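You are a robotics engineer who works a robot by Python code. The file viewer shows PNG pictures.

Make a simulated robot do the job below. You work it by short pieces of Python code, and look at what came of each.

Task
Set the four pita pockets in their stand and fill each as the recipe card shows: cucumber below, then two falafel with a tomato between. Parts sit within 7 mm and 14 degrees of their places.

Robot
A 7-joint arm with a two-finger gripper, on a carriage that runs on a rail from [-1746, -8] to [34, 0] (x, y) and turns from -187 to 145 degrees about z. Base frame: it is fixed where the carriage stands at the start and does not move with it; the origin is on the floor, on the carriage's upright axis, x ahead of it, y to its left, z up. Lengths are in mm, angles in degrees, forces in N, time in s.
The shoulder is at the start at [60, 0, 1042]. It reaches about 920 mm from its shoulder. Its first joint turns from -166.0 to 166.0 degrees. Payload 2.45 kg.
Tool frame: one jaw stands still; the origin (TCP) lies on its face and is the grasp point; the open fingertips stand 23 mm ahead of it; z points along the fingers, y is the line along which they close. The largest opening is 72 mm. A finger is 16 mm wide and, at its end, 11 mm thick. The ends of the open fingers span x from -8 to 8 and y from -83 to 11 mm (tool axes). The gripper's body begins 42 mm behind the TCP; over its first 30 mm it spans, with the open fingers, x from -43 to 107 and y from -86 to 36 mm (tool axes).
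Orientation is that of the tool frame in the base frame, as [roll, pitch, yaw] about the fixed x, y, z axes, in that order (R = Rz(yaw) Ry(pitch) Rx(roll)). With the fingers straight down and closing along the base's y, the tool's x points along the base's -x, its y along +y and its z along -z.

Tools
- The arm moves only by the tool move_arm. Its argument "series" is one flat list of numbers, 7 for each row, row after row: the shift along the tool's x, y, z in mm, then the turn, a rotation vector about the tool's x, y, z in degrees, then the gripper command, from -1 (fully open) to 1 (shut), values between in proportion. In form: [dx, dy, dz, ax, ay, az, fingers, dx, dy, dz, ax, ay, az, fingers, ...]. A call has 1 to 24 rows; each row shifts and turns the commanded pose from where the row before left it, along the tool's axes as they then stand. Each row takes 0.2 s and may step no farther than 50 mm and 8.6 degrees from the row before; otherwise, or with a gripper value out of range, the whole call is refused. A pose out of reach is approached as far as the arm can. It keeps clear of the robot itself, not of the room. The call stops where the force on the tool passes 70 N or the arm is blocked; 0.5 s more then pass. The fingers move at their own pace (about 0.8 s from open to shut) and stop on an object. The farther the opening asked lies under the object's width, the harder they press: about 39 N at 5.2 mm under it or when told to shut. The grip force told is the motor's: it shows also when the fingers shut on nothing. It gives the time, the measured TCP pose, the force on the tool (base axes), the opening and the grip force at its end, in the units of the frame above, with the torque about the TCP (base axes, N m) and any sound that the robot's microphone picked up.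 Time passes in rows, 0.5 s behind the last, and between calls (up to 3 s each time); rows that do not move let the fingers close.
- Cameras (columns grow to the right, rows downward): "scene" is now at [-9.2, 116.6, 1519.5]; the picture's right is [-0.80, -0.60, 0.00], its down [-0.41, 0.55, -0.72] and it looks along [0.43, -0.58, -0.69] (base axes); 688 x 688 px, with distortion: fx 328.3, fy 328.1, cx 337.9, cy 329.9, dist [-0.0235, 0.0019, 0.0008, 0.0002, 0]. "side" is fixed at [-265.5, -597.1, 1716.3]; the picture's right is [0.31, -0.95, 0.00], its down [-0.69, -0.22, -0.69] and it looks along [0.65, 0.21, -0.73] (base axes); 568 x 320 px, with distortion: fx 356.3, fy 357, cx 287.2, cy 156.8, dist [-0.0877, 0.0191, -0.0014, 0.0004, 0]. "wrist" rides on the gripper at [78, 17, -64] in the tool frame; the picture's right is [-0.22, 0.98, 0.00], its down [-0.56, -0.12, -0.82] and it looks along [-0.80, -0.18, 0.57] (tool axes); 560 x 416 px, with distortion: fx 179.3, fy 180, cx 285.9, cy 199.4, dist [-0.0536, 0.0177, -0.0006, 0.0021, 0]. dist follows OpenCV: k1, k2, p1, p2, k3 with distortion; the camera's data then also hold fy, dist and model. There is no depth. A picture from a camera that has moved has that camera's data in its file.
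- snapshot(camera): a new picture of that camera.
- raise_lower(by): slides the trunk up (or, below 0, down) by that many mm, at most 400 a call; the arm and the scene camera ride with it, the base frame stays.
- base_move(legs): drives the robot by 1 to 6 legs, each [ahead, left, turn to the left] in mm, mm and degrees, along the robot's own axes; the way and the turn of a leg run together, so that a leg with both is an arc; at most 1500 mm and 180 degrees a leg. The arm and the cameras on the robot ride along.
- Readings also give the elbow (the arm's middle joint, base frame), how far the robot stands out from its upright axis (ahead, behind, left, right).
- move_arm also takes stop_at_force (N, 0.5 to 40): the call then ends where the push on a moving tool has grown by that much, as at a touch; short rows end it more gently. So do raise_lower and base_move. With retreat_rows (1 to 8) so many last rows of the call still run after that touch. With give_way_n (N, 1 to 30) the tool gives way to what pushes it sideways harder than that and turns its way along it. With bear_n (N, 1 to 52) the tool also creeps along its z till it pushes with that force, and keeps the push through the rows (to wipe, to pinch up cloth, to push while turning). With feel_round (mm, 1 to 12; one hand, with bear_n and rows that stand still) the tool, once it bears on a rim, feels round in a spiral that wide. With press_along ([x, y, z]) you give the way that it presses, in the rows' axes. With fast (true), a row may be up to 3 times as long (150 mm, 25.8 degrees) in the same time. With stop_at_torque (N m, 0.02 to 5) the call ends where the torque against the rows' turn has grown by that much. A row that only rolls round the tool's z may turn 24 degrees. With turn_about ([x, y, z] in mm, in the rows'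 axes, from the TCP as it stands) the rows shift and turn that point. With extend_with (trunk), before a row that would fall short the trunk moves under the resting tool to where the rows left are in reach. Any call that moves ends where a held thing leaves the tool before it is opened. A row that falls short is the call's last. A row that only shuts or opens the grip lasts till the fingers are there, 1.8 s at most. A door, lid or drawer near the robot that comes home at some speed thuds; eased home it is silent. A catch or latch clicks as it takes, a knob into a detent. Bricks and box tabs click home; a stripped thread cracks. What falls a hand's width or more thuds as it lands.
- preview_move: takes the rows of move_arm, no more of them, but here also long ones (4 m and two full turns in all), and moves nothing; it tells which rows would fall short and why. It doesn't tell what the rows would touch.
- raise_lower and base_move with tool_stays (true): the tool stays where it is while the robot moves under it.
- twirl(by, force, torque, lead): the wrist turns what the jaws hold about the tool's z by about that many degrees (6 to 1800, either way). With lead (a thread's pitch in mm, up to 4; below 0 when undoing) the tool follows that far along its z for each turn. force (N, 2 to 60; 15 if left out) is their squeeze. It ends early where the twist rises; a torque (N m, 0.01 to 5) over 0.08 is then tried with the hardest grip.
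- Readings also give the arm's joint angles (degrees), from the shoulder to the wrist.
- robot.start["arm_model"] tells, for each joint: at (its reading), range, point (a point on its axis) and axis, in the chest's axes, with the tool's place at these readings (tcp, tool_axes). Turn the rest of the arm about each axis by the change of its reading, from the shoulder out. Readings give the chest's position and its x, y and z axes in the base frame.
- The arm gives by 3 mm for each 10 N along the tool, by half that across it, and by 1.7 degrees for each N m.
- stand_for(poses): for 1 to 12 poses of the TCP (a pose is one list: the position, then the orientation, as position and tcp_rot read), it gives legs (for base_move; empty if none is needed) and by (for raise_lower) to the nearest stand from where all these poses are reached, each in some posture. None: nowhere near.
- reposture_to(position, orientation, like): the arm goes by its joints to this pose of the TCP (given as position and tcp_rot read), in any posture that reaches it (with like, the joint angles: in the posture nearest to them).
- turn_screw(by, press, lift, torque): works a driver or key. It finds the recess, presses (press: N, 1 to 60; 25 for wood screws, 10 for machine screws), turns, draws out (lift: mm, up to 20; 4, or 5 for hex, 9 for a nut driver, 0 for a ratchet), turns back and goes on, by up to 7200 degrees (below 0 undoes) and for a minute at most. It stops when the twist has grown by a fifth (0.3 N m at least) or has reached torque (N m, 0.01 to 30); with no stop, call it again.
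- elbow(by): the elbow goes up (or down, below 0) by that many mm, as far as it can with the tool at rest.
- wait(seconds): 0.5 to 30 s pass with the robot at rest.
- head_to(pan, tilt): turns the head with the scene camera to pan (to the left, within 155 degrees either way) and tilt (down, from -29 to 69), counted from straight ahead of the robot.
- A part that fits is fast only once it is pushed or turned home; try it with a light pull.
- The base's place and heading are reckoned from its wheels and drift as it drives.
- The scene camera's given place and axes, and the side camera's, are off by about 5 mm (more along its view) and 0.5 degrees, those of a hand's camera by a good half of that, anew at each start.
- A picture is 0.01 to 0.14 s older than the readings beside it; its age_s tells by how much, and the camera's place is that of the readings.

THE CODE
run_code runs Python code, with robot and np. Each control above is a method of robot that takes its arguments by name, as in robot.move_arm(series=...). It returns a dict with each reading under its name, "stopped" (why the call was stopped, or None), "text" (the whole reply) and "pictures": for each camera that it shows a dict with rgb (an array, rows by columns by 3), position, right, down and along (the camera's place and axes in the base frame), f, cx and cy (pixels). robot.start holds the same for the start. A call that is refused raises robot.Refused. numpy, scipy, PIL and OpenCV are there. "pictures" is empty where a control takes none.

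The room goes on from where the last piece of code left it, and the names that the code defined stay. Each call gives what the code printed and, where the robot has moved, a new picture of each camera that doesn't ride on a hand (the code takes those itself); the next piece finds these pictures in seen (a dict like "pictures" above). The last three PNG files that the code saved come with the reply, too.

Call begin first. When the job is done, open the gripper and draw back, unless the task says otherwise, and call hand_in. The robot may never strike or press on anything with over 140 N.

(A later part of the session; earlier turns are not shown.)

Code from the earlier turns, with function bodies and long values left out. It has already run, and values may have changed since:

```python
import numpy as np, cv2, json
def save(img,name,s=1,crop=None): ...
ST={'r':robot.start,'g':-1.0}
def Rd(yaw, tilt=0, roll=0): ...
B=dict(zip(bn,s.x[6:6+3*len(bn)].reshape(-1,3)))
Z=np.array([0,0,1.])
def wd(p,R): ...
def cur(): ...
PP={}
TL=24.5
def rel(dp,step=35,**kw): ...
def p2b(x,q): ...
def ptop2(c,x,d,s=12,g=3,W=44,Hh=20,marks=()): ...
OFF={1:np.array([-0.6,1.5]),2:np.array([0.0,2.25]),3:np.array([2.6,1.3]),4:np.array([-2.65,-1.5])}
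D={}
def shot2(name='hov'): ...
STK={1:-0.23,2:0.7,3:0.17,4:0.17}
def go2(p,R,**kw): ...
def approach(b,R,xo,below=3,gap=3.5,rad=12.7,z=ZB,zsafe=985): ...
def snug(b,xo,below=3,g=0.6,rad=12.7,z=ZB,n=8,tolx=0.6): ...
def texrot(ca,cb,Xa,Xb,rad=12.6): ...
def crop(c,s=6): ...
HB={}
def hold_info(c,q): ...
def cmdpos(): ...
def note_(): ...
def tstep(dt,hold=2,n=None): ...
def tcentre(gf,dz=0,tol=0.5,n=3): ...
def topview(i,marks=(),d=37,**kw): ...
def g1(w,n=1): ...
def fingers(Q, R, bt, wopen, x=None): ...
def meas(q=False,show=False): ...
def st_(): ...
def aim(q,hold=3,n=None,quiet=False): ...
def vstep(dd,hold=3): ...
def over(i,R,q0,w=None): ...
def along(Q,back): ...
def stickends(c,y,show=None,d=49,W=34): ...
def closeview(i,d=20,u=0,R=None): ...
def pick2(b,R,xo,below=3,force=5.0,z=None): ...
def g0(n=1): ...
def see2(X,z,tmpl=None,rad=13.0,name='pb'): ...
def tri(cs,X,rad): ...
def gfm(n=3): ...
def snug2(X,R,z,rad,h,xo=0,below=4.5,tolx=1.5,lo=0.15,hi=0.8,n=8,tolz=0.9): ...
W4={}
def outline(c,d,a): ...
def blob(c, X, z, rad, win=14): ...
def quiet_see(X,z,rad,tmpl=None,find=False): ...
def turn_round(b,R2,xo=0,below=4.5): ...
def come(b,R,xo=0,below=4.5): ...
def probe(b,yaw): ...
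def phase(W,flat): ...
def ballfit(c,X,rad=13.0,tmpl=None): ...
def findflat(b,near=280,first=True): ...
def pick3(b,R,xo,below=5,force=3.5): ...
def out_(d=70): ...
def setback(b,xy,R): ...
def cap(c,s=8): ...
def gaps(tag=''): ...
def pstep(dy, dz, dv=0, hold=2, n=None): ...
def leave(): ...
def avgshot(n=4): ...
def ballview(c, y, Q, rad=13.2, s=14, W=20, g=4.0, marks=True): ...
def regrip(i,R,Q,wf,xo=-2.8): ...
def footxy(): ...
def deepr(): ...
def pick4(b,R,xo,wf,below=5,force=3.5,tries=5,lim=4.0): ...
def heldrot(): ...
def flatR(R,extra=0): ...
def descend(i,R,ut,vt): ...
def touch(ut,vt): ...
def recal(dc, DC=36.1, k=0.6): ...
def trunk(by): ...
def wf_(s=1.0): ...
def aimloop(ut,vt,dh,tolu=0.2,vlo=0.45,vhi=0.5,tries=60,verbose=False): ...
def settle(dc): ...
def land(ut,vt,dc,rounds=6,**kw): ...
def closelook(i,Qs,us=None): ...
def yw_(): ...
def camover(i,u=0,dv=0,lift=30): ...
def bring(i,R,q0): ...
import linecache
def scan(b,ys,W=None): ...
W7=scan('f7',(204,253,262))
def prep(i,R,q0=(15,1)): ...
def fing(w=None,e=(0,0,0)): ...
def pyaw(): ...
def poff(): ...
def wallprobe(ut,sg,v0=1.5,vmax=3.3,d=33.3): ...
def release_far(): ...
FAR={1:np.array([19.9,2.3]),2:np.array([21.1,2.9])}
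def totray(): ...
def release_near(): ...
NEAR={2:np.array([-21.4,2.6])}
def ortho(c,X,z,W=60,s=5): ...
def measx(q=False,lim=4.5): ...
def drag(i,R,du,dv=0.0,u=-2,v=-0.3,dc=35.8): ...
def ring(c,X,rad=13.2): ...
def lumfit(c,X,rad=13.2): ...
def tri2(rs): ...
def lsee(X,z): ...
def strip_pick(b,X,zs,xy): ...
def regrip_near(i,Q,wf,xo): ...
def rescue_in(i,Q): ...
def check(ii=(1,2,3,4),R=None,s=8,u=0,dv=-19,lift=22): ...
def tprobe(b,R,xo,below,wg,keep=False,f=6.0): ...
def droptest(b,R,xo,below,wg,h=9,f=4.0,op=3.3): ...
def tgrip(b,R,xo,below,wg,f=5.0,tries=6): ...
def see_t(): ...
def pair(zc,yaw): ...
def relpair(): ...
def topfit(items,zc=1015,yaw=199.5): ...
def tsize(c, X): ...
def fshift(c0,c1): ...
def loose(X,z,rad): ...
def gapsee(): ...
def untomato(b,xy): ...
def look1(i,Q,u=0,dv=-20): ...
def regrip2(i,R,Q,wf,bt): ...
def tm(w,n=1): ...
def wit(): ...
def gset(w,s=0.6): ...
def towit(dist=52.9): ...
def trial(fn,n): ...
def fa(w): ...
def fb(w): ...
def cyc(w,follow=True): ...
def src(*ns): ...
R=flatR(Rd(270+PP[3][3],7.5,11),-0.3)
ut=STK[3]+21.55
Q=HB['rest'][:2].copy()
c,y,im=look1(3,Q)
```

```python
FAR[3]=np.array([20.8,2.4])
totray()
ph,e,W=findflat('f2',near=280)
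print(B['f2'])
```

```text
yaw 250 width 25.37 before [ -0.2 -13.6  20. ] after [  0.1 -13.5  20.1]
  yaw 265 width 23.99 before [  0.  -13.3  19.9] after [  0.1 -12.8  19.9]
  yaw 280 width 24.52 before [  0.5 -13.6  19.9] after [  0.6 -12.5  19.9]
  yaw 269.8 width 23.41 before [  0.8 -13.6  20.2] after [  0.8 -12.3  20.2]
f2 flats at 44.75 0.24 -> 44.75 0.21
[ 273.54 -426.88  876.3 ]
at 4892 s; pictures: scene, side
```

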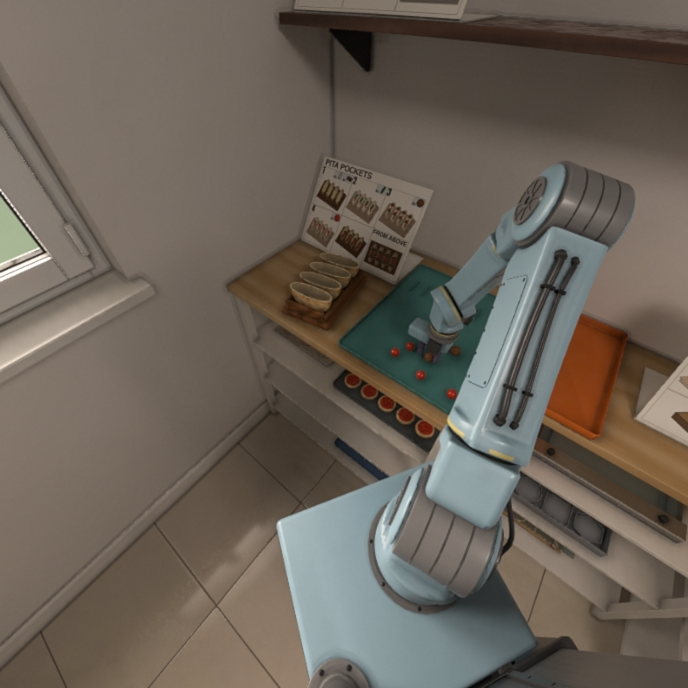

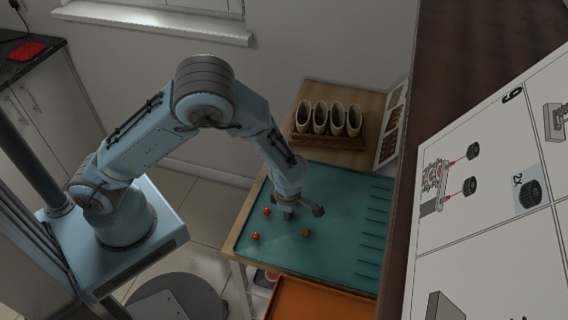

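```python
import re
keys=sorted([k for k in linecache.cache if re.fullmatch(r'code\d+',k)],key=lambda s:int(s[4:]))
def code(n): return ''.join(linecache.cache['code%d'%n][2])
hits=[k for k in keys if 'release_near()' in ''.join(linecache.cache[k][2])]
print(hits)
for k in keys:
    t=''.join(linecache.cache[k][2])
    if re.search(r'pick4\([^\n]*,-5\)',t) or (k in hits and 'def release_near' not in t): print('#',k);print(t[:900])
```

```text
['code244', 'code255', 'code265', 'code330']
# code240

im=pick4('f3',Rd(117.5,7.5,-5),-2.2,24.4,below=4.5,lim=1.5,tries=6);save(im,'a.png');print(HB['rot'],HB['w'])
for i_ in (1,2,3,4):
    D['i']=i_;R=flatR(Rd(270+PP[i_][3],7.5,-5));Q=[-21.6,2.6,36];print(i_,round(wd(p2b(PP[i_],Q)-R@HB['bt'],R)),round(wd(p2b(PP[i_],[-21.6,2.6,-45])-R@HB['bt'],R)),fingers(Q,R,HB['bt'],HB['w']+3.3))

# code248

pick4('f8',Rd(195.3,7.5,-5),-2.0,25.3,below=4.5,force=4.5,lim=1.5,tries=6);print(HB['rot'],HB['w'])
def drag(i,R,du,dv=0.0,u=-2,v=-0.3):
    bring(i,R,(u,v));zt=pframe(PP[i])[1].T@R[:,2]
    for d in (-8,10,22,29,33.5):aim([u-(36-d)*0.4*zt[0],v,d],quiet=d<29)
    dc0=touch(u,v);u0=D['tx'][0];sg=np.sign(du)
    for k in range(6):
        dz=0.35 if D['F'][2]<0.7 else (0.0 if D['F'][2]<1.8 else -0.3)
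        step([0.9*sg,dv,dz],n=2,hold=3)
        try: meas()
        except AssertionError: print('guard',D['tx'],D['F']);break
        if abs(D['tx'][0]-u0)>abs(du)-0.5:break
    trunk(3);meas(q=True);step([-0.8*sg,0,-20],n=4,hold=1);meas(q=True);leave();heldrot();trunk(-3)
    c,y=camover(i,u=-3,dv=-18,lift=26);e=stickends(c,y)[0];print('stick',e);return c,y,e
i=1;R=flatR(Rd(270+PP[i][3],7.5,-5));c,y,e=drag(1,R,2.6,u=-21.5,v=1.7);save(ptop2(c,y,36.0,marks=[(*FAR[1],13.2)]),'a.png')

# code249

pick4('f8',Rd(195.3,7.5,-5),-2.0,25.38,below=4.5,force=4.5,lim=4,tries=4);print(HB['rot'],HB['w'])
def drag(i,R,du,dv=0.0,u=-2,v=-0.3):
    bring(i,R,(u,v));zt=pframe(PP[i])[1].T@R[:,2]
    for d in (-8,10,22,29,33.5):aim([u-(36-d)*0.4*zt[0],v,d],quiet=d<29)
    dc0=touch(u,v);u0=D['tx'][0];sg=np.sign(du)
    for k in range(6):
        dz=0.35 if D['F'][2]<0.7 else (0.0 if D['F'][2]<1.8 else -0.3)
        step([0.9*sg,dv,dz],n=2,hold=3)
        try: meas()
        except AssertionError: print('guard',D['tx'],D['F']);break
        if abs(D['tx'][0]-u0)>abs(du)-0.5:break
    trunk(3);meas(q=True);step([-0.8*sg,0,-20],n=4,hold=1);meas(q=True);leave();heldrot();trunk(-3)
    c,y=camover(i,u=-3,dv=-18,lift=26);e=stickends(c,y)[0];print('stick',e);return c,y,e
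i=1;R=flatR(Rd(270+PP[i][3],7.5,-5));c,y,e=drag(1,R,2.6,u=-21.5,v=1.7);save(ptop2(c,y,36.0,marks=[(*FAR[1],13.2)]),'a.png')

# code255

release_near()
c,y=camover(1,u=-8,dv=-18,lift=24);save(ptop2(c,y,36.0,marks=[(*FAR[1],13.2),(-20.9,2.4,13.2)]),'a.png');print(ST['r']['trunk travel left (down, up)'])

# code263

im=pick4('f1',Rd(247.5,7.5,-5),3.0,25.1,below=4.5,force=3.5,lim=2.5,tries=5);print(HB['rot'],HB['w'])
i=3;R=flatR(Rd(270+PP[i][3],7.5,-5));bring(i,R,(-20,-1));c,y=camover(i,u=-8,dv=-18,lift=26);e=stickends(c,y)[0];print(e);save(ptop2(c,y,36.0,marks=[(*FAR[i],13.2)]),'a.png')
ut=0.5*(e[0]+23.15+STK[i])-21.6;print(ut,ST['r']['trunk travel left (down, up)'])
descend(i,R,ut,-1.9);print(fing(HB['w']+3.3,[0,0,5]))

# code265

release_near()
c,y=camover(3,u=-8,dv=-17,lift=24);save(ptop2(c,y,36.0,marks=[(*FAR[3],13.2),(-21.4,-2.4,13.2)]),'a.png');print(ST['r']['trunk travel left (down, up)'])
at 4892 s; pictures: none, as the robot has not moved
```

```python
im=pick4('f2',Rd(292.3,7.5,-5),-2.2,25.3,below=4.5,force=3.5,lim=2.5,tries=4);print(HB['rot'],HB['w'])
i=3;R=flatR(Rd(270+PP[i][3],7.5,-5));bring(i,R,(-20,1));c,y=camover(i,u=-8,dv=-18,lift=26);e=stickends(c,y)[0];print(e);save(ptop2(c,y,36.0,marks=[(*FAR[i],13.2)]),'a.png')
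print(ST['r']['trunk travel left (down, up)'],wd(p2b(PP[i],[-22.3,2.4,36])-R@HB['bt'],R),fingers([-22.3,2.4,36],R,HB['bt'],HB['w']+3.3,x=PP[3]))
```

```text
gf 3.5 width 25.30 before [ -1.85 -14.74  20.01] [-0.4 -0.   0.8] held [ -2.65 -13.04  20.05] [-4.   0.3 -1.4]
gf 4.4 width 25.43 before [ -1.99 -14.05  19.8 ] [ 0.4 -1.   0.2] held [ -2.05 -13.07  19.86] [-0.7  0.7 -0.9]
bt [ -2.05 -13.35  19.86]
[-0.7  0.7 -0.9] 25.425333333333334
turn in grip (array([-0.5, -0.4,  0.3]), 0.9) 3.9
fit 0.13 64 [  -7.3  -19.6 -122.8]
[-24.    8.2  -7.9]
[-570.0, 20.0] 691.5176958553691 {'fix': (np.float64(1.1), array([-46.9,   7.9,  39.6]), 'lowest', np.float64(40.4)), 'mov': (np.float64(6.8), array([18. , 13.2, -0.3]), 'lowest', np.float64(43.3))}
at 4919 s; pictures: scene, side, a.png
```

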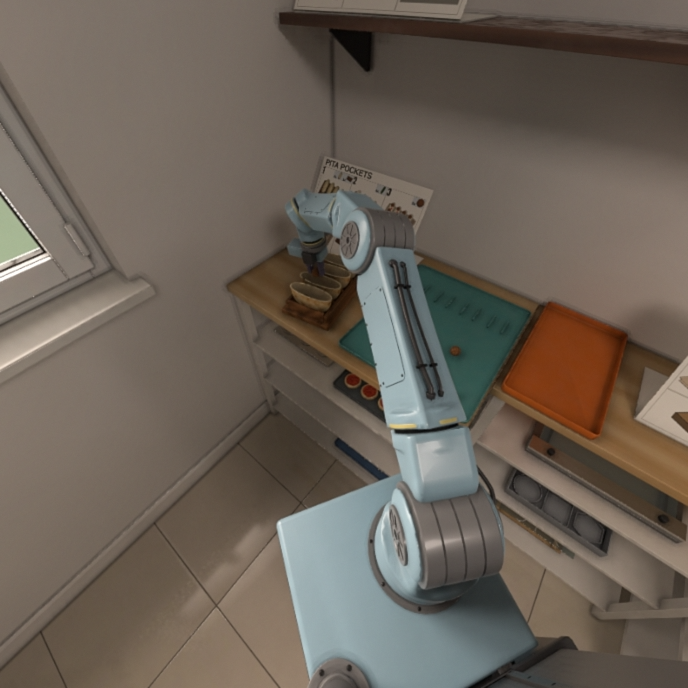

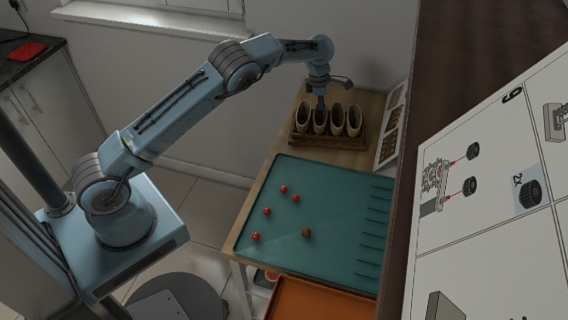

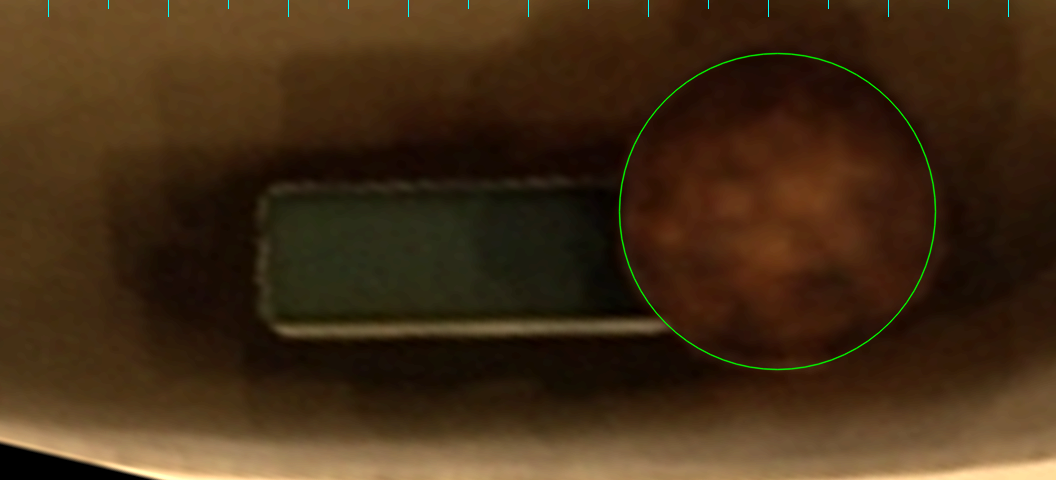

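```python
STK[3]=-0.75;ut=STK[3]-21.45
descend(3,R,ut,1.7)
land(ut,2.2,35.9,tolu=.15,vlo=.35,vhi=.35)
print(fing(HB['w']+3.3),ST['r']['trunk travel left (down, up)'])
```

```text
turn in grip (array([-0.7, -0.3,  0.4]), 0.9) 4.6
  aim [-21.93   1.2   27.  ] ball [-22.67   1.04  26.97] F [0.25, -0.03, 0.12] pita [ 1.49 -0.13] yaw 1.96 roll [-0.3 -0.1]
  aim [-22.05   1.7   31.  ] ball [-21.73   1.57  30.79] F [-0.16, -0.01, -0.19] pita [ 1.6  -0.15] yaw 1.95 roll [-0.2 -0.1]
  jumped [-21.28   2.45  35.32]
down after 11 [-22.07   2.09  35.89] F [0.03, 0.44, 1.76] pita [1.1  0.22] yaw 0.33 roll [-0.4 -0.1]
{'fix': (1.5, [-46.5, -8.8, 37.1], 40.2), 'mov': (5.8, [18.1, 14.1, -0.2], 43.4)} [-570.0, 20.0]
at 4970 s; pictures: scene, side
```

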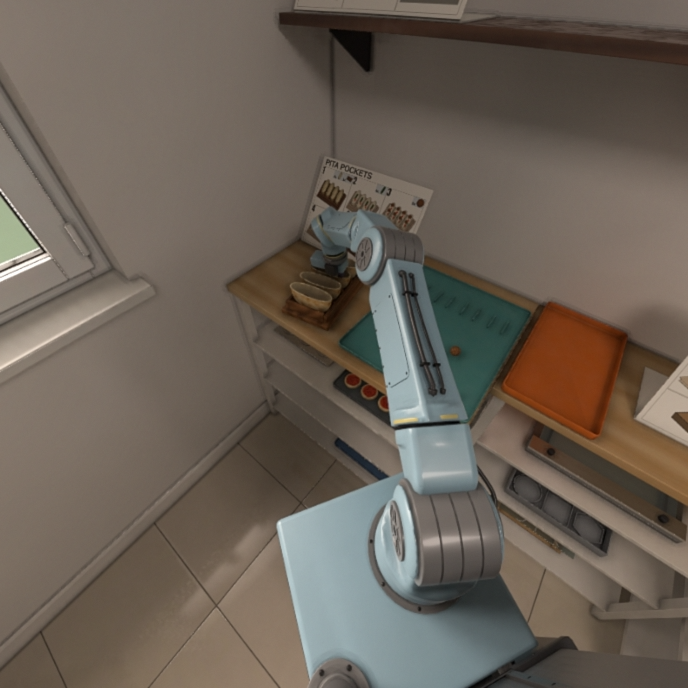

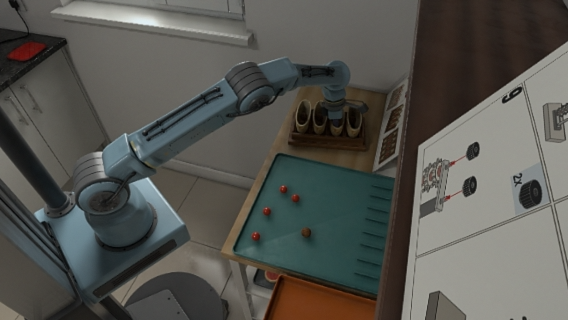

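```python
release_near()
NEAR[3]=HB['rest'][:2].copy()
c,y=camover(3,u=-3,dv=-18,lift=24);save(ptop2(c,y,36.0,marks=[(*FAR[3],13.2),(*NEAR[3],13.2)]),'a.png');print(ST['r']['trunk travel left (down, up)'],OFF[3],PP[3])
```

```text
open gap fixed 0.04 moving 3.26  x 0.08 z -0.05 F [-0.09, 0.02, 0.35] pita [1.17 0.15] yaw 0.31 roll [-0.2 -0.1]
  away gap fixed 0.36 moving 2.94  x 0.66 z 0.19 F [0.54, 0.26, -0.03] pita [0.95 0.21] yaw -0.41 roll [-0.3 -0.1]
  away gap fixed 1.24 moving 2.06  x 0.28 z 0.02 F [0.0, 0.24, -0.07] pita [0.93 0.14] yaw -0.38 roll [-0.2 -0.1]
{'fix': (0.9, [-47.6, -8.9, 37.1], 40.2), 'mov': (5.2, [16.7, 14.9, -0.3], 43.3)}
  lift gap fixed 1.49 moving 1.81  x -0.34 z 4.13 F [0, 0, 0] pita [0.98 0.12] yaw -0.32 roll [-0.2 -0.1]
  lift gap fixed 2.32 moving 0.98  x -1.67 z 13.63 F [0, 0, 0] pita [1.06 0.16] yaw -0.40 roll [-0.3 -0.1]
  up gap fixed 3.61 moving -0.31  x -2.51 z 25.65 F [0, 0, 0] pita [1.04 0.08] yaw -0.33 roll [-0.4 -0.2]
  up gap fixed 4.56 moving -1.26  x -6.29 z 46.59 F [0, 0, 0] pita [0.93 0.19] yaw -0.38 roll [-0.4 -0.3]
   err [-0.58 -2.24  0.41] [ 0.06 -0.18 -0.19]
fit 0.14 68 [  -4.5  -18.9 -121.6]
[-584.0, 6.0] [0.93 0.19] [ 653.34 -476.09  944.6    10.42    0.      0.  ]
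at 4980 s; pictures: scene, side, a.png
```

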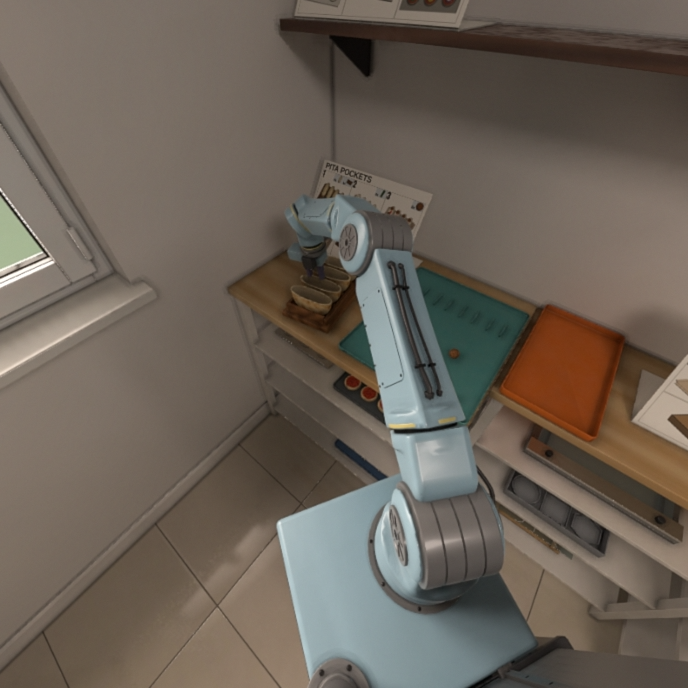

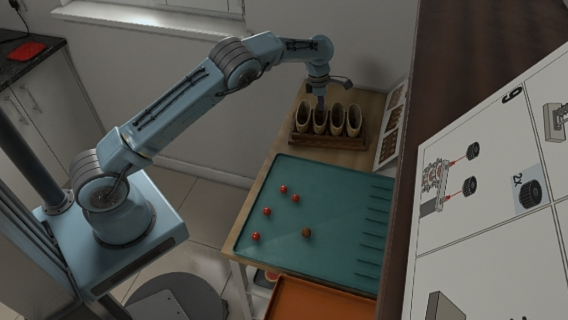

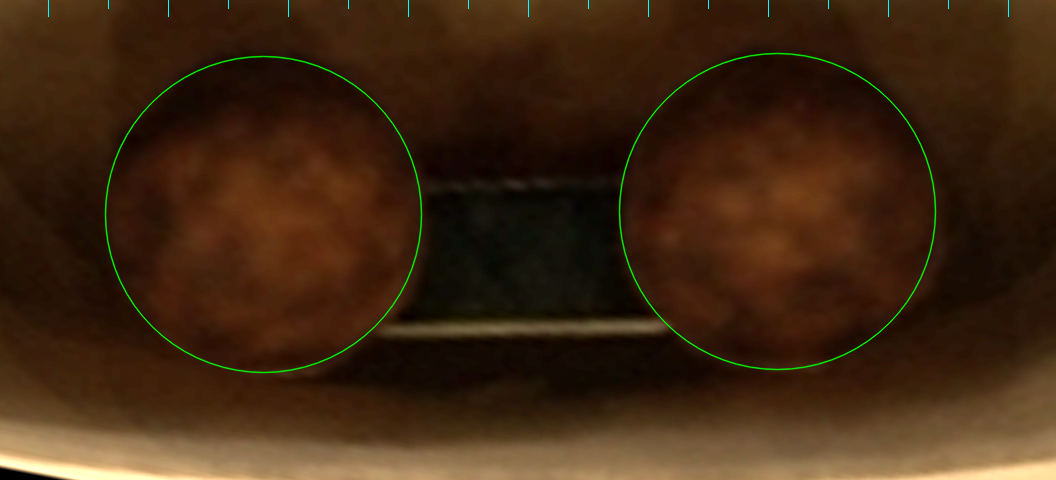

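```python
NEAR[3]=np.array([-21.7,1.9]);FAR[3]=np.array([20.9,2.3])
totray();trunk(-14)
D['i']=4
for roll in (-5,-3.5,-2,0):
  for tilt,yw,xo in ((7.5,0,-2.2),(10,0,-2.5),(12,0,-2.6)):
    for below in (4.5,3):
        R_=Rd(270+PP[4][3]+yw,tilt,roll);bt=np.array([xo,-13.35,TL-below]);Q=[-21.35,2.3,36]
        f=fingers(Q,R_,bt,28.7,x=PP[4]);print(roll,tilt,below,round(wd(p2b(PP[4],Q)-R_@bt,R_)),f['fix'][:2],f['mov'][:2])
ph,e,W=findflat('f6',near=280)
print(B['f6'])
```

```text
-5 7.5 4.5 736 (np.float64(1.9), array([-46. ,   7.7,  39.1])) (np.float64(7.0), array([19.4, 12.9, -0. ]))
-5 7.5 3 736 (np.float64(2.3), array([-45.9,   7.9,  37.6])) (np.float64(7.0), array([18.4, 12.9, -0.1]))
-5 10 4.5 730 (np.float64(1.7), array([-45. ,  14.2,   0.3])) (np.float64(5.5), array([20.5, 14.4, -1. ]))
-5 10 3 730 (np.float64(2.3), array([-44.9,  13.6,   3.8])) (np.float64(5.8), array([18.4, 14.2,  0.3]))
-5 12 4.5 724 (np.float64(0.8), array([-45. ,  15.3,   0.7])) (np.float64(4.3), array([20.5, 15.6, -0.5]))
-5 12 3 724 (np.float64(1.0), array([-44.9,  15.6,  -0.7])) (np.float64(4.3), array([19.5, 15.6, -0.6]))
-3.5 7.5 4.5 733 (np.float64(1.8), array([-45.9,   7.7,  39.7])) (np.float64(7.2), array([17.3, 12.8,  0.4]))
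-3.5 7.5 3 733 (np.float64(2.2), array([-45.8,   7.9,  38.3])) (np.float64(7.2), array([16.3, 12.8,  0.3]))
-3.5 10 4.5 726 (np.float64(1.6), array([-46. ,  14.1,   0.9])) (np.float64(5.6), array([18.4, 14.3, -0.6]))
-3.5 10 3 726 (np.float64(1.5), array([-45.9,  14.3,  -0.5])) (np.float64(5.7), array([17.4, 14.4, -0.7]))
-3.5 12 4.5 721 (np.float64(0.7), array([-46. ,  15.2,   1.3])) (np.float64(4.4), array([18.4, 15.5, -0.2]))
-3.5 12 3 721 (np.float64(0.5), array([-45.9,  15.5,  -0.1])) (np.float64(4.5), array([17.4, 15.5, -0.2]))
-2 7.5 4.5 730 (np.float64(1.6), array([-45.8,   7.6,  40.4])) (np.float64(7.1), array([16.3, 13. , -0.6]))
-2 7.5 3 730 (np.float64(2.1), array([-45.8,   7.8,  38.9])) (np.float64(7.2), array([15.3, 13. , -0.7]))
-2 10 4.5 723 (np.float64(1.4), array([-47. ,  14. ,   1.6])) (np.float64(5.8), array([16.3, 14.3, -0.2]))
-2 10 3 723 (np.float64(1.3), array([-46.9,  14.2,   0.1])) (np.float64(5.8), array([15.3, 14.3, -0.2]))
-2 12 4.5 718 (np.float64(0.6), array([-47.,  15.,   2.])) (np.float64(4.6), array([16.3, 15.4,  0.2]))
-2 12 3 718 (np.float64(0.3), array([-46.9,  15.4,   0.5])) (np.float64(4.7), array([15.3, 15.4,  0.2]))
0 7.5 4.5 726 (np.float64(1.5), array([-45.7,   7.5,  41.2])) (np.float64(7.3), array([14. , 12.9, -0.4]))
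0 7.5 3 725 (np.float64(1.9), array([-45.7,   7.7,  39.7])) (np.float64(7.3), array([13. , 12.9, -0.4]))
0 10 4.5 719 (np.float64(1.2), array([-48.2,  13.8,   2.5])) (np.float64(6.0), array([14. , 14.2,  0. ]))
0 10 3 719 (np.float64(1.0), array([-48.2,  14.1,   1. ])) (np.float64(6.0), array([13. , 14.2,  0. ]))
0 12 4.5 714 (np.float64(0.5), array([-48.2,  14.9,   2.9])) (np.float64(4.8), array([14. , 15.4,  0.4]))
0 12 3 713 (np.float64(-0.5), array([-48.2,  15.2,   1.4])) (np.float64(4.8), array([13. , 15.4,  0.4]))
   err [-0.39  0.35  2.85] [ 0.16  0.02 -0.14]
  yaw 250 width 25.46 before [ -0.1 -13.9  19.7] after [ -0.4 -13.3  19.7]
  yaw 265 width 24.67 before [  0.7 -13.2  20.2] after [  0.4 -13.3  20.2]
  yaw 280 width 25.41 before [ -0.1 -13.9  19.8] after [ -0.2 -13.9  19.8]
  yaw 270.0 width 24.73 before [  0.2 -13.4  20.2] after [  0.2 -13.3  20.2]
f6 flats at 0.0 0.41 -> 35.25 0.38
[ 229.97 -488.9   876.3 ]
at 5014 s; pictures: scene, side
```

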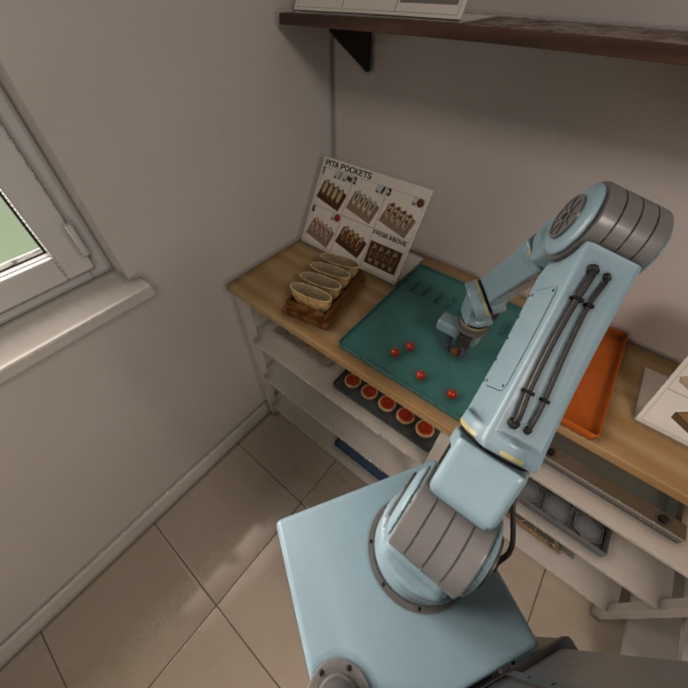

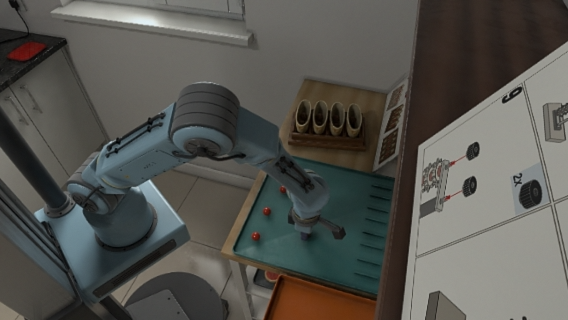

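```python
W6=dict(W)
scan('f6',[295,310,325,235,220,205,190],W6)
print(sorted((round(k),round(v,2)) for k,v in W6.items()),B['f6'])
c=shot2('pb');save(crop(c),'a.png')
```

```text
yaw 295 width 25.32 before [ -1.2 -13.9  19.6] after [ -1.2 -13.8  19.6]
  yaw 310 width 24.67 before [ -0.3 -13.3  19.9] after [ -0.2 -13.   20. ]
  yaw 325 width 24.63 before [ -1.5 -13.4  19.9] after [ -1.7 -12.8  19.9]
  yaw 235 width 24.98 before [ -0.4 -13.7  20.1] after [ -0.7 -13.   20.1]
  yaw 220 width 24.49 before [ -1.  -13.4  20.3] after [ -1.2 -13.2  20.3]
  yaw 205 width 23.78 before [ -0.2 -13.8  20.2] after [  0.4 -12.2  20.2]
  yaw 190 width 24.54 before [ -1.4 -13.6  19.6] after [ -1.1 -13.3  19.6]
[(190, np.float64(24.54)), (205, np.float64(23.78)), (220, np.float64(24.49)), (235, np.float64(24.98)), (250, np.float64(25.46)), (265, np.float64(24.67)), (270, np.float64(24.73)), (280, np.float64(25.41)), (295, np.float64(25.32)), (310, np.float64(24.67)), (325, np.float64(24.63))] [ 228.49 -488.13  876.3 ]
at 5066 s; pictures: scene, side, a.png
```

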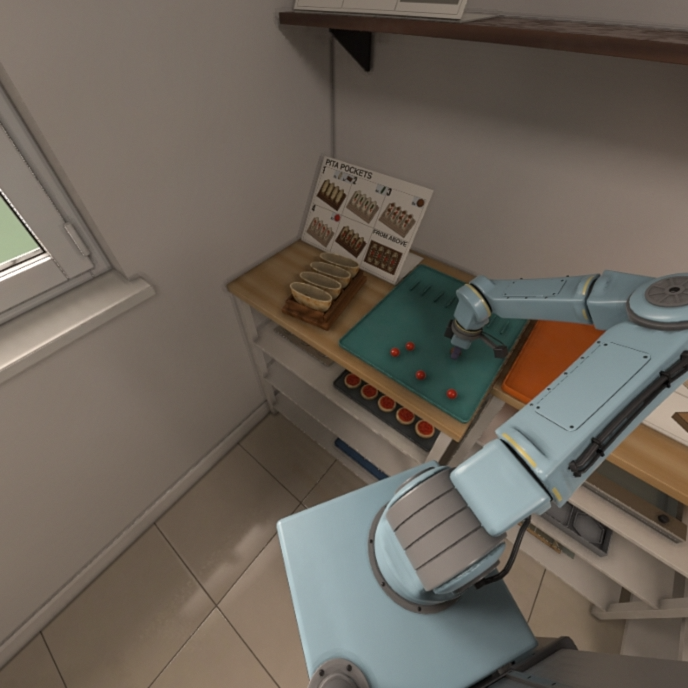

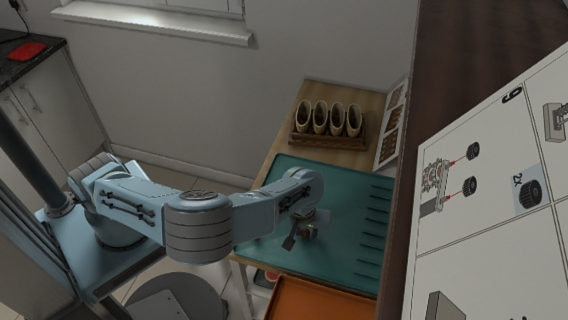

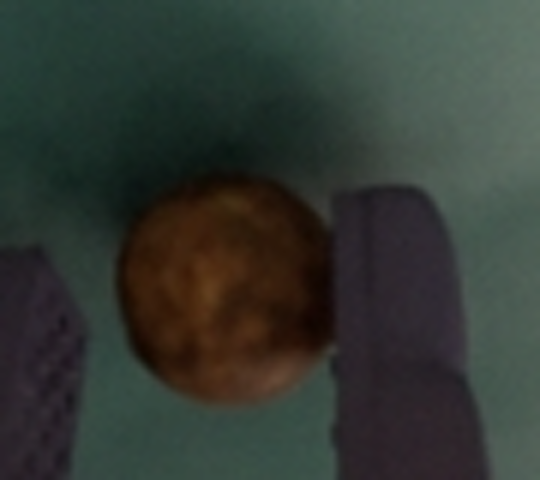

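```python
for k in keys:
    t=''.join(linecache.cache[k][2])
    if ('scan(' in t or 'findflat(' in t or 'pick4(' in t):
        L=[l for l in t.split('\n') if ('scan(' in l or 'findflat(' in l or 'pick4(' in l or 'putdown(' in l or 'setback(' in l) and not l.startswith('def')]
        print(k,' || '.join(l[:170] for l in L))
print(W7 if isinstance(W7,dict) else '');print(W4 if isinstance(W4,dict) else '')
```

```text
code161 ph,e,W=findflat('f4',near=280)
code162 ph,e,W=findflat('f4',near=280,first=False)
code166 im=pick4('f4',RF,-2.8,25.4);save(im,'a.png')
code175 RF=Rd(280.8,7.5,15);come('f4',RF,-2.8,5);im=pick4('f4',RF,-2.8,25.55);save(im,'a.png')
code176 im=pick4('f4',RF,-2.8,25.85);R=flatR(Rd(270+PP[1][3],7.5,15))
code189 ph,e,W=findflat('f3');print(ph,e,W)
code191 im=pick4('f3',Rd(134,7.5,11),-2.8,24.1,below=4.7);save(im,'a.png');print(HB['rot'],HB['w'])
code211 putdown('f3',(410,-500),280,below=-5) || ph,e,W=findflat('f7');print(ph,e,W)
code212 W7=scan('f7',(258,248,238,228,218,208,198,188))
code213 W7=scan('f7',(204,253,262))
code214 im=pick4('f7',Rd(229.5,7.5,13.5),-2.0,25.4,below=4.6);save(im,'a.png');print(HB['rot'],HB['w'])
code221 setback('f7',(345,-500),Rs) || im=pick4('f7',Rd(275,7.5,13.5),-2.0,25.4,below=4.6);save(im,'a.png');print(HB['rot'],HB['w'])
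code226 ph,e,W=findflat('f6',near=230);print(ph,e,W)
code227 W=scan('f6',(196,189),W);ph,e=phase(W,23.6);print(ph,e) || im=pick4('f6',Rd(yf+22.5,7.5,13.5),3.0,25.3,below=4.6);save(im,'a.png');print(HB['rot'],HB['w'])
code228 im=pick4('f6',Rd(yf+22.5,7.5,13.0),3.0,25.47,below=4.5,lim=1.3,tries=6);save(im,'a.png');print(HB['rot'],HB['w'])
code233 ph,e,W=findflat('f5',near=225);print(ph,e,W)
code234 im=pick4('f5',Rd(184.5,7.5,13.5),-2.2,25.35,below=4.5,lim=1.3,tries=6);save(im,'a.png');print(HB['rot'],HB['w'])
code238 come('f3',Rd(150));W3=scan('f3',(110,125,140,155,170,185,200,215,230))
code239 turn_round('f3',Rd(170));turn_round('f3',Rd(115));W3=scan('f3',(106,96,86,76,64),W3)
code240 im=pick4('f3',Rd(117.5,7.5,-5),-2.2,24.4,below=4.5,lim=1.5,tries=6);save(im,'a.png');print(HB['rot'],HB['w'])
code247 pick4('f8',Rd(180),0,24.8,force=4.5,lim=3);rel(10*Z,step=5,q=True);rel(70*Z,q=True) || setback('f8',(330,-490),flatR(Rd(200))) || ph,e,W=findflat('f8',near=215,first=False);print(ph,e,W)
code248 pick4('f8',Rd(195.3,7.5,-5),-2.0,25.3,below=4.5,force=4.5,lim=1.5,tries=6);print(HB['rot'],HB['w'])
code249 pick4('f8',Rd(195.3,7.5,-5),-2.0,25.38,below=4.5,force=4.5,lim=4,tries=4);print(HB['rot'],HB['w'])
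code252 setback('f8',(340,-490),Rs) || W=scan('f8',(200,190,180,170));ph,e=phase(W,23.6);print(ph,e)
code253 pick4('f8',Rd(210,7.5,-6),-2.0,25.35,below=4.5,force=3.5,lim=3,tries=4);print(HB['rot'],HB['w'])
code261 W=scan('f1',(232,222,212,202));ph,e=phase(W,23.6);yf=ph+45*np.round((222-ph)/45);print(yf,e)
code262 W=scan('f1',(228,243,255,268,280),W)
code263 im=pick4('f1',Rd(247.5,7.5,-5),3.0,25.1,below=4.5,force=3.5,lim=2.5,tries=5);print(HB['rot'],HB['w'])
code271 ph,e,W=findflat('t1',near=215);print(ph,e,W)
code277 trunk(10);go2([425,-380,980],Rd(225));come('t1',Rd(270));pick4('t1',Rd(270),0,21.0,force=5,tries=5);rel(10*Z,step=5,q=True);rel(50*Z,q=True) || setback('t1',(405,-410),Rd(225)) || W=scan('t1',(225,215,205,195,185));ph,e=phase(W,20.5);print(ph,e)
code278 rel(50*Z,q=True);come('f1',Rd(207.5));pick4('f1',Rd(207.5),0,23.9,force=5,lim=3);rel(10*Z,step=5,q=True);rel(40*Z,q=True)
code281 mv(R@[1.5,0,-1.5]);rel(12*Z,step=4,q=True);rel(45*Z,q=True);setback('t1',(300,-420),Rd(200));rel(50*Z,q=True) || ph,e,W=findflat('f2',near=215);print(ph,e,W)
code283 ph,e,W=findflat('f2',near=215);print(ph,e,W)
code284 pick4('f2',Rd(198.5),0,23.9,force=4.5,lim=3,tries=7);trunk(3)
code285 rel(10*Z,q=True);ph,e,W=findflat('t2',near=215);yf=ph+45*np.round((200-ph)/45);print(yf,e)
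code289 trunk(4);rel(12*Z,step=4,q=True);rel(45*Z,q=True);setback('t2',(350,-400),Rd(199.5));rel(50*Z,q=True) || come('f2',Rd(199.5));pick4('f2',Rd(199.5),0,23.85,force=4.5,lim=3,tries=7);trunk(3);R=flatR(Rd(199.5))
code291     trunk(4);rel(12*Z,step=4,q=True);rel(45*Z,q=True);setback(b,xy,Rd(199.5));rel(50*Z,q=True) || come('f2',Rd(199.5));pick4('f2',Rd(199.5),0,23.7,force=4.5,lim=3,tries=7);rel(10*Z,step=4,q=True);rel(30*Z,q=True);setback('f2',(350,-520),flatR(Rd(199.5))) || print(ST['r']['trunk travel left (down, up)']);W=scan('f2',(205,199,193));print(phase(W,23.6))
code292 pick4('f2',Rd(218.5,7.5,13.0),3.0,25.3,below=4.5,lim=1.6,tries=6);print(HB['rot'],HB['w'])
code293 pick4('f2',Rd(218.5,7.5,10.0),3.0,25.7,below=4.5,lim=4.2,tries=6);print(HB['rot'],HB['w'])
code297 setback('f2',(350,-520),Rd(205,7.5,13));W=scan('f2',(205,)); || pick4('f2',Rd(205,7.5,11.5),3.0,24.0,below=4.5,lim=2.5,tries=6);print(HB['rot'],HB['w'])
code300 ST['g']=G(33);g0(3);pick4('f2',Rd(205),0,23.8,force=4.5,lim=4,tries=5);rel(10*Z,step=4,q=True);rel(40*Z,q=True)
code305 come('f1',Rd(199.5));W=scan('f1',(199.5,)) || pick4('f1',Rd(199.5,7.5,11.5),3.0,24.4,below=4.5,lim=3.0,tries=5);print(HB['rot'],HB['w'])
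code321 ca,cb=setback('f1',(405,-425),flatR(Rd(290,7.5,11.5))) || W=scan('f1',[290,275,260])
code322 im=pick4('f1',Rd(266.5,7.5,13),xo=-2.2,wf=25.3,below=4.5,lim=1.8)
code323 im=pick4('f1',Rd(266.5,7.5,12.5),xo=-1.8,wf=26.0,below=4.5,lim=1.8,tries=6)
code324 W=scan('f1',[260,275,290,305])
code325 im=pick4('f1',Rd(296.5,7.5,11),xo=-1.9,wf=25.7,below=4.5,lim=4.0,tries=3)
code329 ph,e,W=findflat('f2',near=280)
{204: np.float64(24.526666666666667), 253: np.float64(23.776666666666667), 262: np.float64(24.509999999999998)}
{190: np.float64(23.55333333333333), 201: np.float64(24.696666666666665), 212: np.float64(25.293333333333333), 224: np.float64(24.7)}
at 5066 s; pictures: none, as the robot has not moved
```

```python
Wb=scan('f6',[199,205,211,228,205.01])
print(B['f6'],ST['r']['joint angles'])
```

```text
yaw 199 width 24.02 before [  0.3 -13.4  20.3] after [  0.  -12.9  20.3]
  yaw 205 width 24.11 before [ -0.5 -13.2  20.2] after [  0.3 -12.8  20.2]
  yaw 211 width 24.00 before [ -0.4 -13.8  20. ] after [  0.1 -12.7  20. ]
  yaw 228 width 24.54 before [  1.2 -13.5  19.9] after [  0.9 -12.5  19.9]
  yaw 205.0 width 23.40 before [ -0.2 -13.3  20.1] after [ -0.1 -12.7  20.1]
[ 223.33 -483.15  876.3 ] [83.8, 62.7, 61.2, 115.1, -90.5, 63.6, -54.2]
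at 5097 s; pictures: scene, side
```

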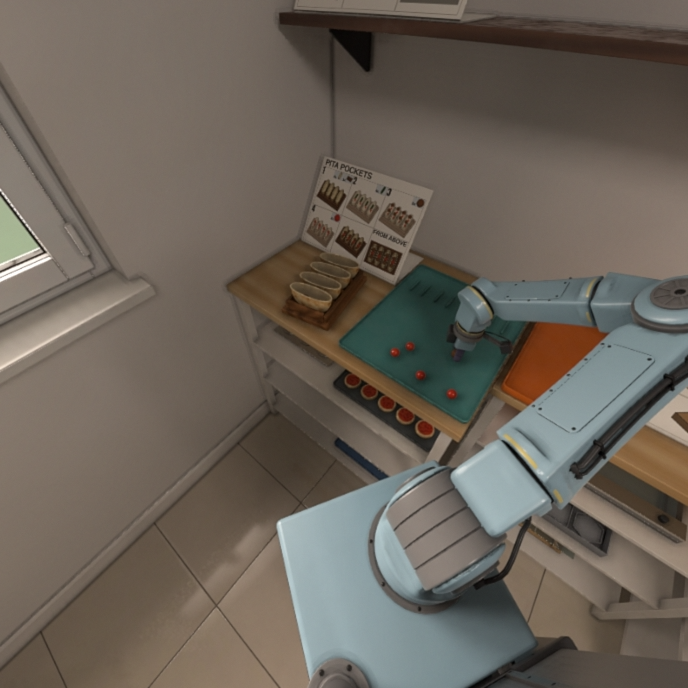

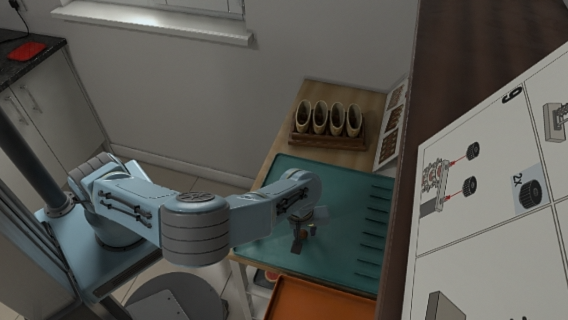

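```python
im=pick4('f6',Rd(227.5,7.5,-0.5),-2.2,24.55,below=4.0,force=3.8,lim=2.5,tries=4);print(HB['rot'],HB['w'])
i=4;R=flatR(Rd(270+PP[i][3],7.5,-0.5))
rel(10*Z,step=5,q=True);rel(110*Z,q=True);go2([400,-450,1015],Rd(255,5,0));print(ST['r']['joint angles'])
bring(i,R,(-20,1));c,y=camover(i,u=-8,dv=-18,lift=26);e=stickends(c,y)[0];print(e);save(ptop2(c,y,36.0,marks=[(*FAR[i],13.2)]),'a.png')
print(ST['r']['joint angles'],ST['r']['trunk travel left (down, up)'],wd(p2b(PP[i],[-21.3,2.4,36])-R@HB['bt'],R),fingers([-21.3,2.4,36],R,HB['bt'],HB['w']+3.3,x=PP[4]))
```

```text
gf 5.4 width 24.76 before [ -1.91 -13.7   20.59] [2.2 1.8 1.1] held [ -2.53 -13.15  20.46] [-2.9 -0.3 -0.6]
gf 5.1 width 24.94 before [ -1.7  -13.66  20.76] [-0.8 -1.1 -1.1] held [ -2.76 -13.32  20.62] [-1.9 -1.  -0.4]
bt [ -2.76 -13.28  20.62]
[-1.9 -1.  -0.4] 24.93933333333333
[61.9, 54.6, 67.7, 101.5, -83.7, 78.3, -100.6]
turn in grip (array([ 0.2, -0.1, -0.5]), 0.91) 5.0
fit 0.14 57 [  -7.5  -17.9 -122.2]
[-23.     8.5   -7.25]
[21.0, 72.5, 56.1, 41.4, -86.8, 93.1, -146.1] [-570.0, 20.0] 722.5580045272608 {'fix': (np.float64(1.3), array([-45.5,  -8.9,  39. ]), 'lowest', np.float64(41.1)), 'mov': (np.float64(7.8), array([11.8, 12.5, -0.4]), 'lowest', np.float64(40.2))}
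at 5120 s; pictures: scene, side, a.png
```

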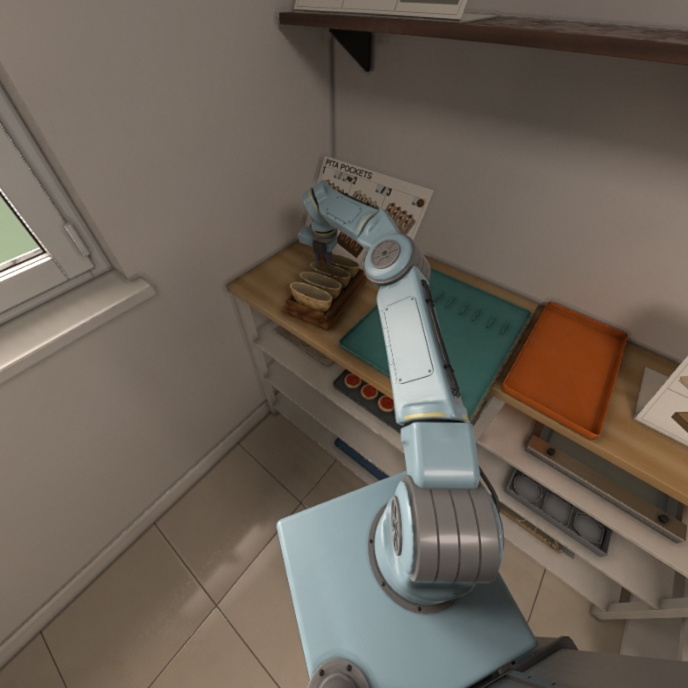

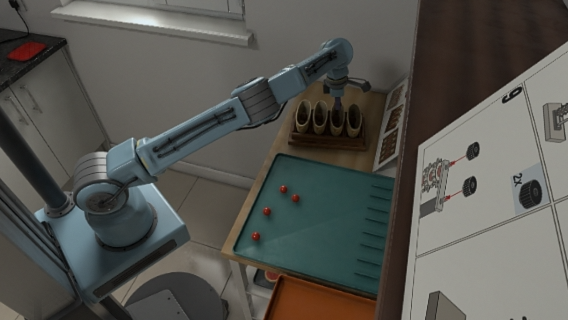

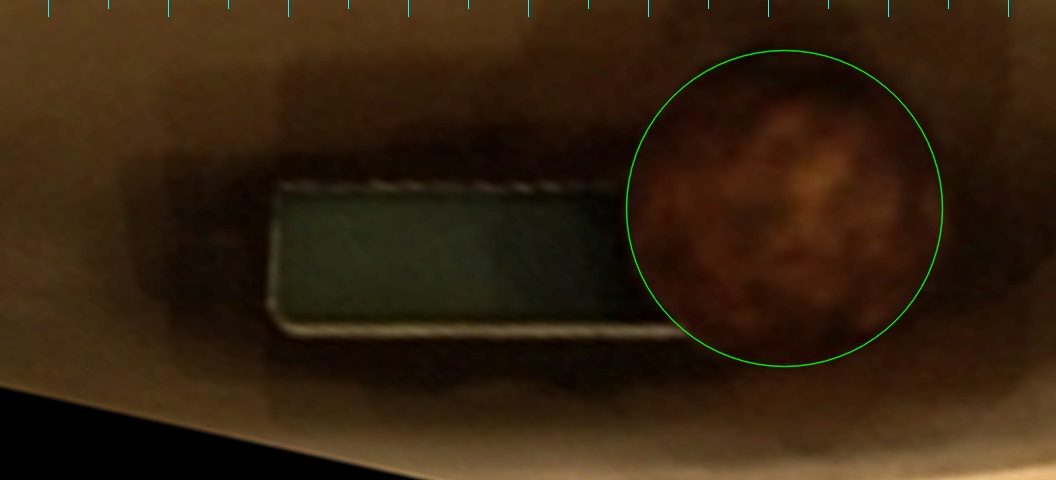

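```python
r=robot.elbow(by=80);ST['r']=r;print(r['joint angles'],r['position'],cur()[0],r['trunk travel left (down, up)'])
ST['P']=max(ST['P'],1.0)
R=flatR(Rd(270+PP[4][3],7.5,-0.5),-0.4)
ut=STK[4]-21.5
descend(4,R,ut,1.7)
land(ut,2.4,35.9,tolu=.15,vlo=.35,vhi=.35)
print(fing(HB['w']+3.3),ST['r']['trunk travel left (down, up)'],ST['r']['joint angles'])
```

```text
[9.8, 65.3, 12.9, 41.2, -40.0, 80.8, -154.4] [661.0, -472.7, 991.3] [ 660.23 -471.92  990.05] [-570.0, 20.0]
   err [-0.47 -0.96  1.76] [ 0.01 -0.04  0.  ]
turn in grip (array([ 0.4, -0.3, -0.7]), 0.92) 5.7
  aim [-21.41   1.2   27.  ] ball [-20.99   1.79  26.76] F [-0.08, -0.1, 0.13] pita [ -1.07  -1.63 944.05] yaw 0.34 roll [-0.1 -0.1]
  aim [-21.39   1.7   31.  ] ball [-20.98   1.86  31.69] F [0.35, -0.05, 0.4] pita [ -1.14  -1.25 944.92] yaw 0.37 roll [-0.1 -0.1]
down after 1 [-21.25   2.41  36.42] F [-0.17, -0.01, 1.57] pita [ -1.35  -1.27 944.07] yaw -0.64 roll [-0.1 -0. ]
{'fix': (1.1, [-45.3, -9.1, 39.3], 41.4), 'mov': (7.4, [11.9, 12.9, 0.2], 40.7)} [-566.0, 24.0] [13.9, 73.6, 10.5, 33.0, -37.7, 79.9, -160.8]
at 5136 s; pictures: scene, side
```

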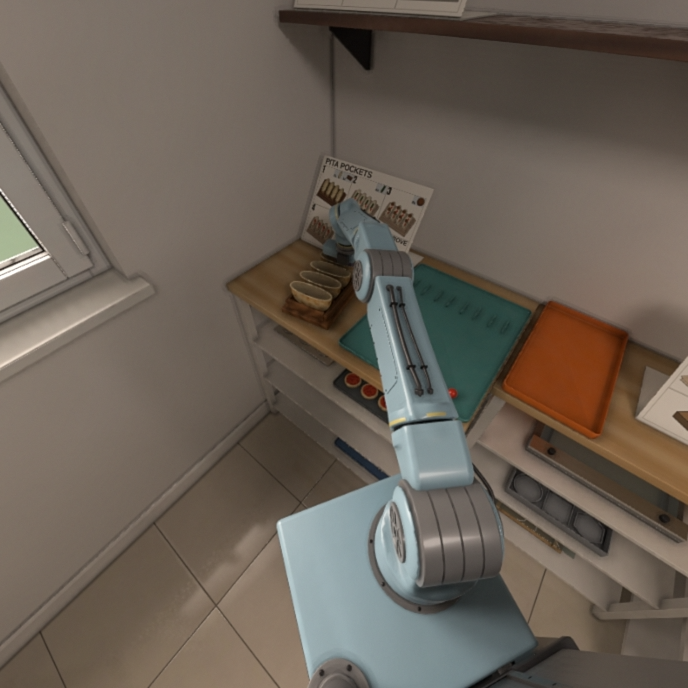

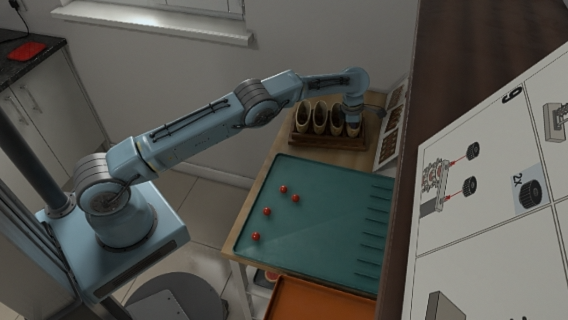

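```python
release_near()
NEAR[4]=HB['rest'][:2].copy()
save(check(R=Rd(281,7.5,0),ii=(4,3,2,1)),'a.png');print(ST['r']['trunk travel left (down, up)'])
```

```text
open gap fixed 0.24 moving 3.06  x -0.17 z -0.32 F [0.22, 0.14, -0.03] pita [ -1.13  -1.19 944.37] yaw -0.97 roll [-0.1 -0.1]
  away gap fixed 0.53 moving 2.77  x 0.18 z 0.03 F [0.32, -0.35, -0.13] pita [ -1.76  -1.13 944.08] yaw -1.87 roll [-0.  0.]
  away gap fixed 0.52 moving 2.78  x 0.16 z -0.21 F [-0.07, -0.19, 0.12] pita [ -2.3   -1.12 944.41] yaw -2.05 roll [-0.1 -0. ]
  away gap fixed 1.76 moving 1.54  x 0.38 z -0.29 F [0.52, -0.06, -0.27] pita [ -1.59  -1.65 944.66] yaw -3.05 roll [ 0. -0.]
{'fix': (-0.4, [-46.6, -9.9, 39.7], 41.8), 'mov': (5.6, [10.6, 14.8, -0.9], 41.1)}
  lift gap fixed 1.60 moving 1.70  x -0.33 z 4.62 F [0, 0, 0] pita [ -1.7   -1.6  943.67] yaw -3.06 roll [-0.  0.]
  lift gap fixed 1.66 moving 1.64  x -1.56 z 13.49 F [0, 0, 0] pita [ -1.47  -1.54 944.73] yaw -3.10 roll [-0.1 -0.1]
  up gap fixed 0.83 moving 2.47  x -3.75 z 25.50 F [0, 0, 0] pita [ -1.67  -0.99 944.53] yaw -3.04 roll [-0.1 -0. ]
  up gap fixed 0.36 moving 2.94  x -5.45 z 47.68 F [0, 0, 0] pita [ -1.81  -2.17 944.3 ] yaw -2.94 roll [-0. -0.]
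fit 0.11 60 [   0.7  -19.9 -116.2]
fit 0.13 56 [   0.7  -18.5 -117.4]
fit 0.1 57 [   2.2  -19.  -117.8]
fit 0.09 58 [   1.1  -19.6 -117.6]
[-580.0, 10.0]
at 5155 s; pictures: scene, side, a.png
```

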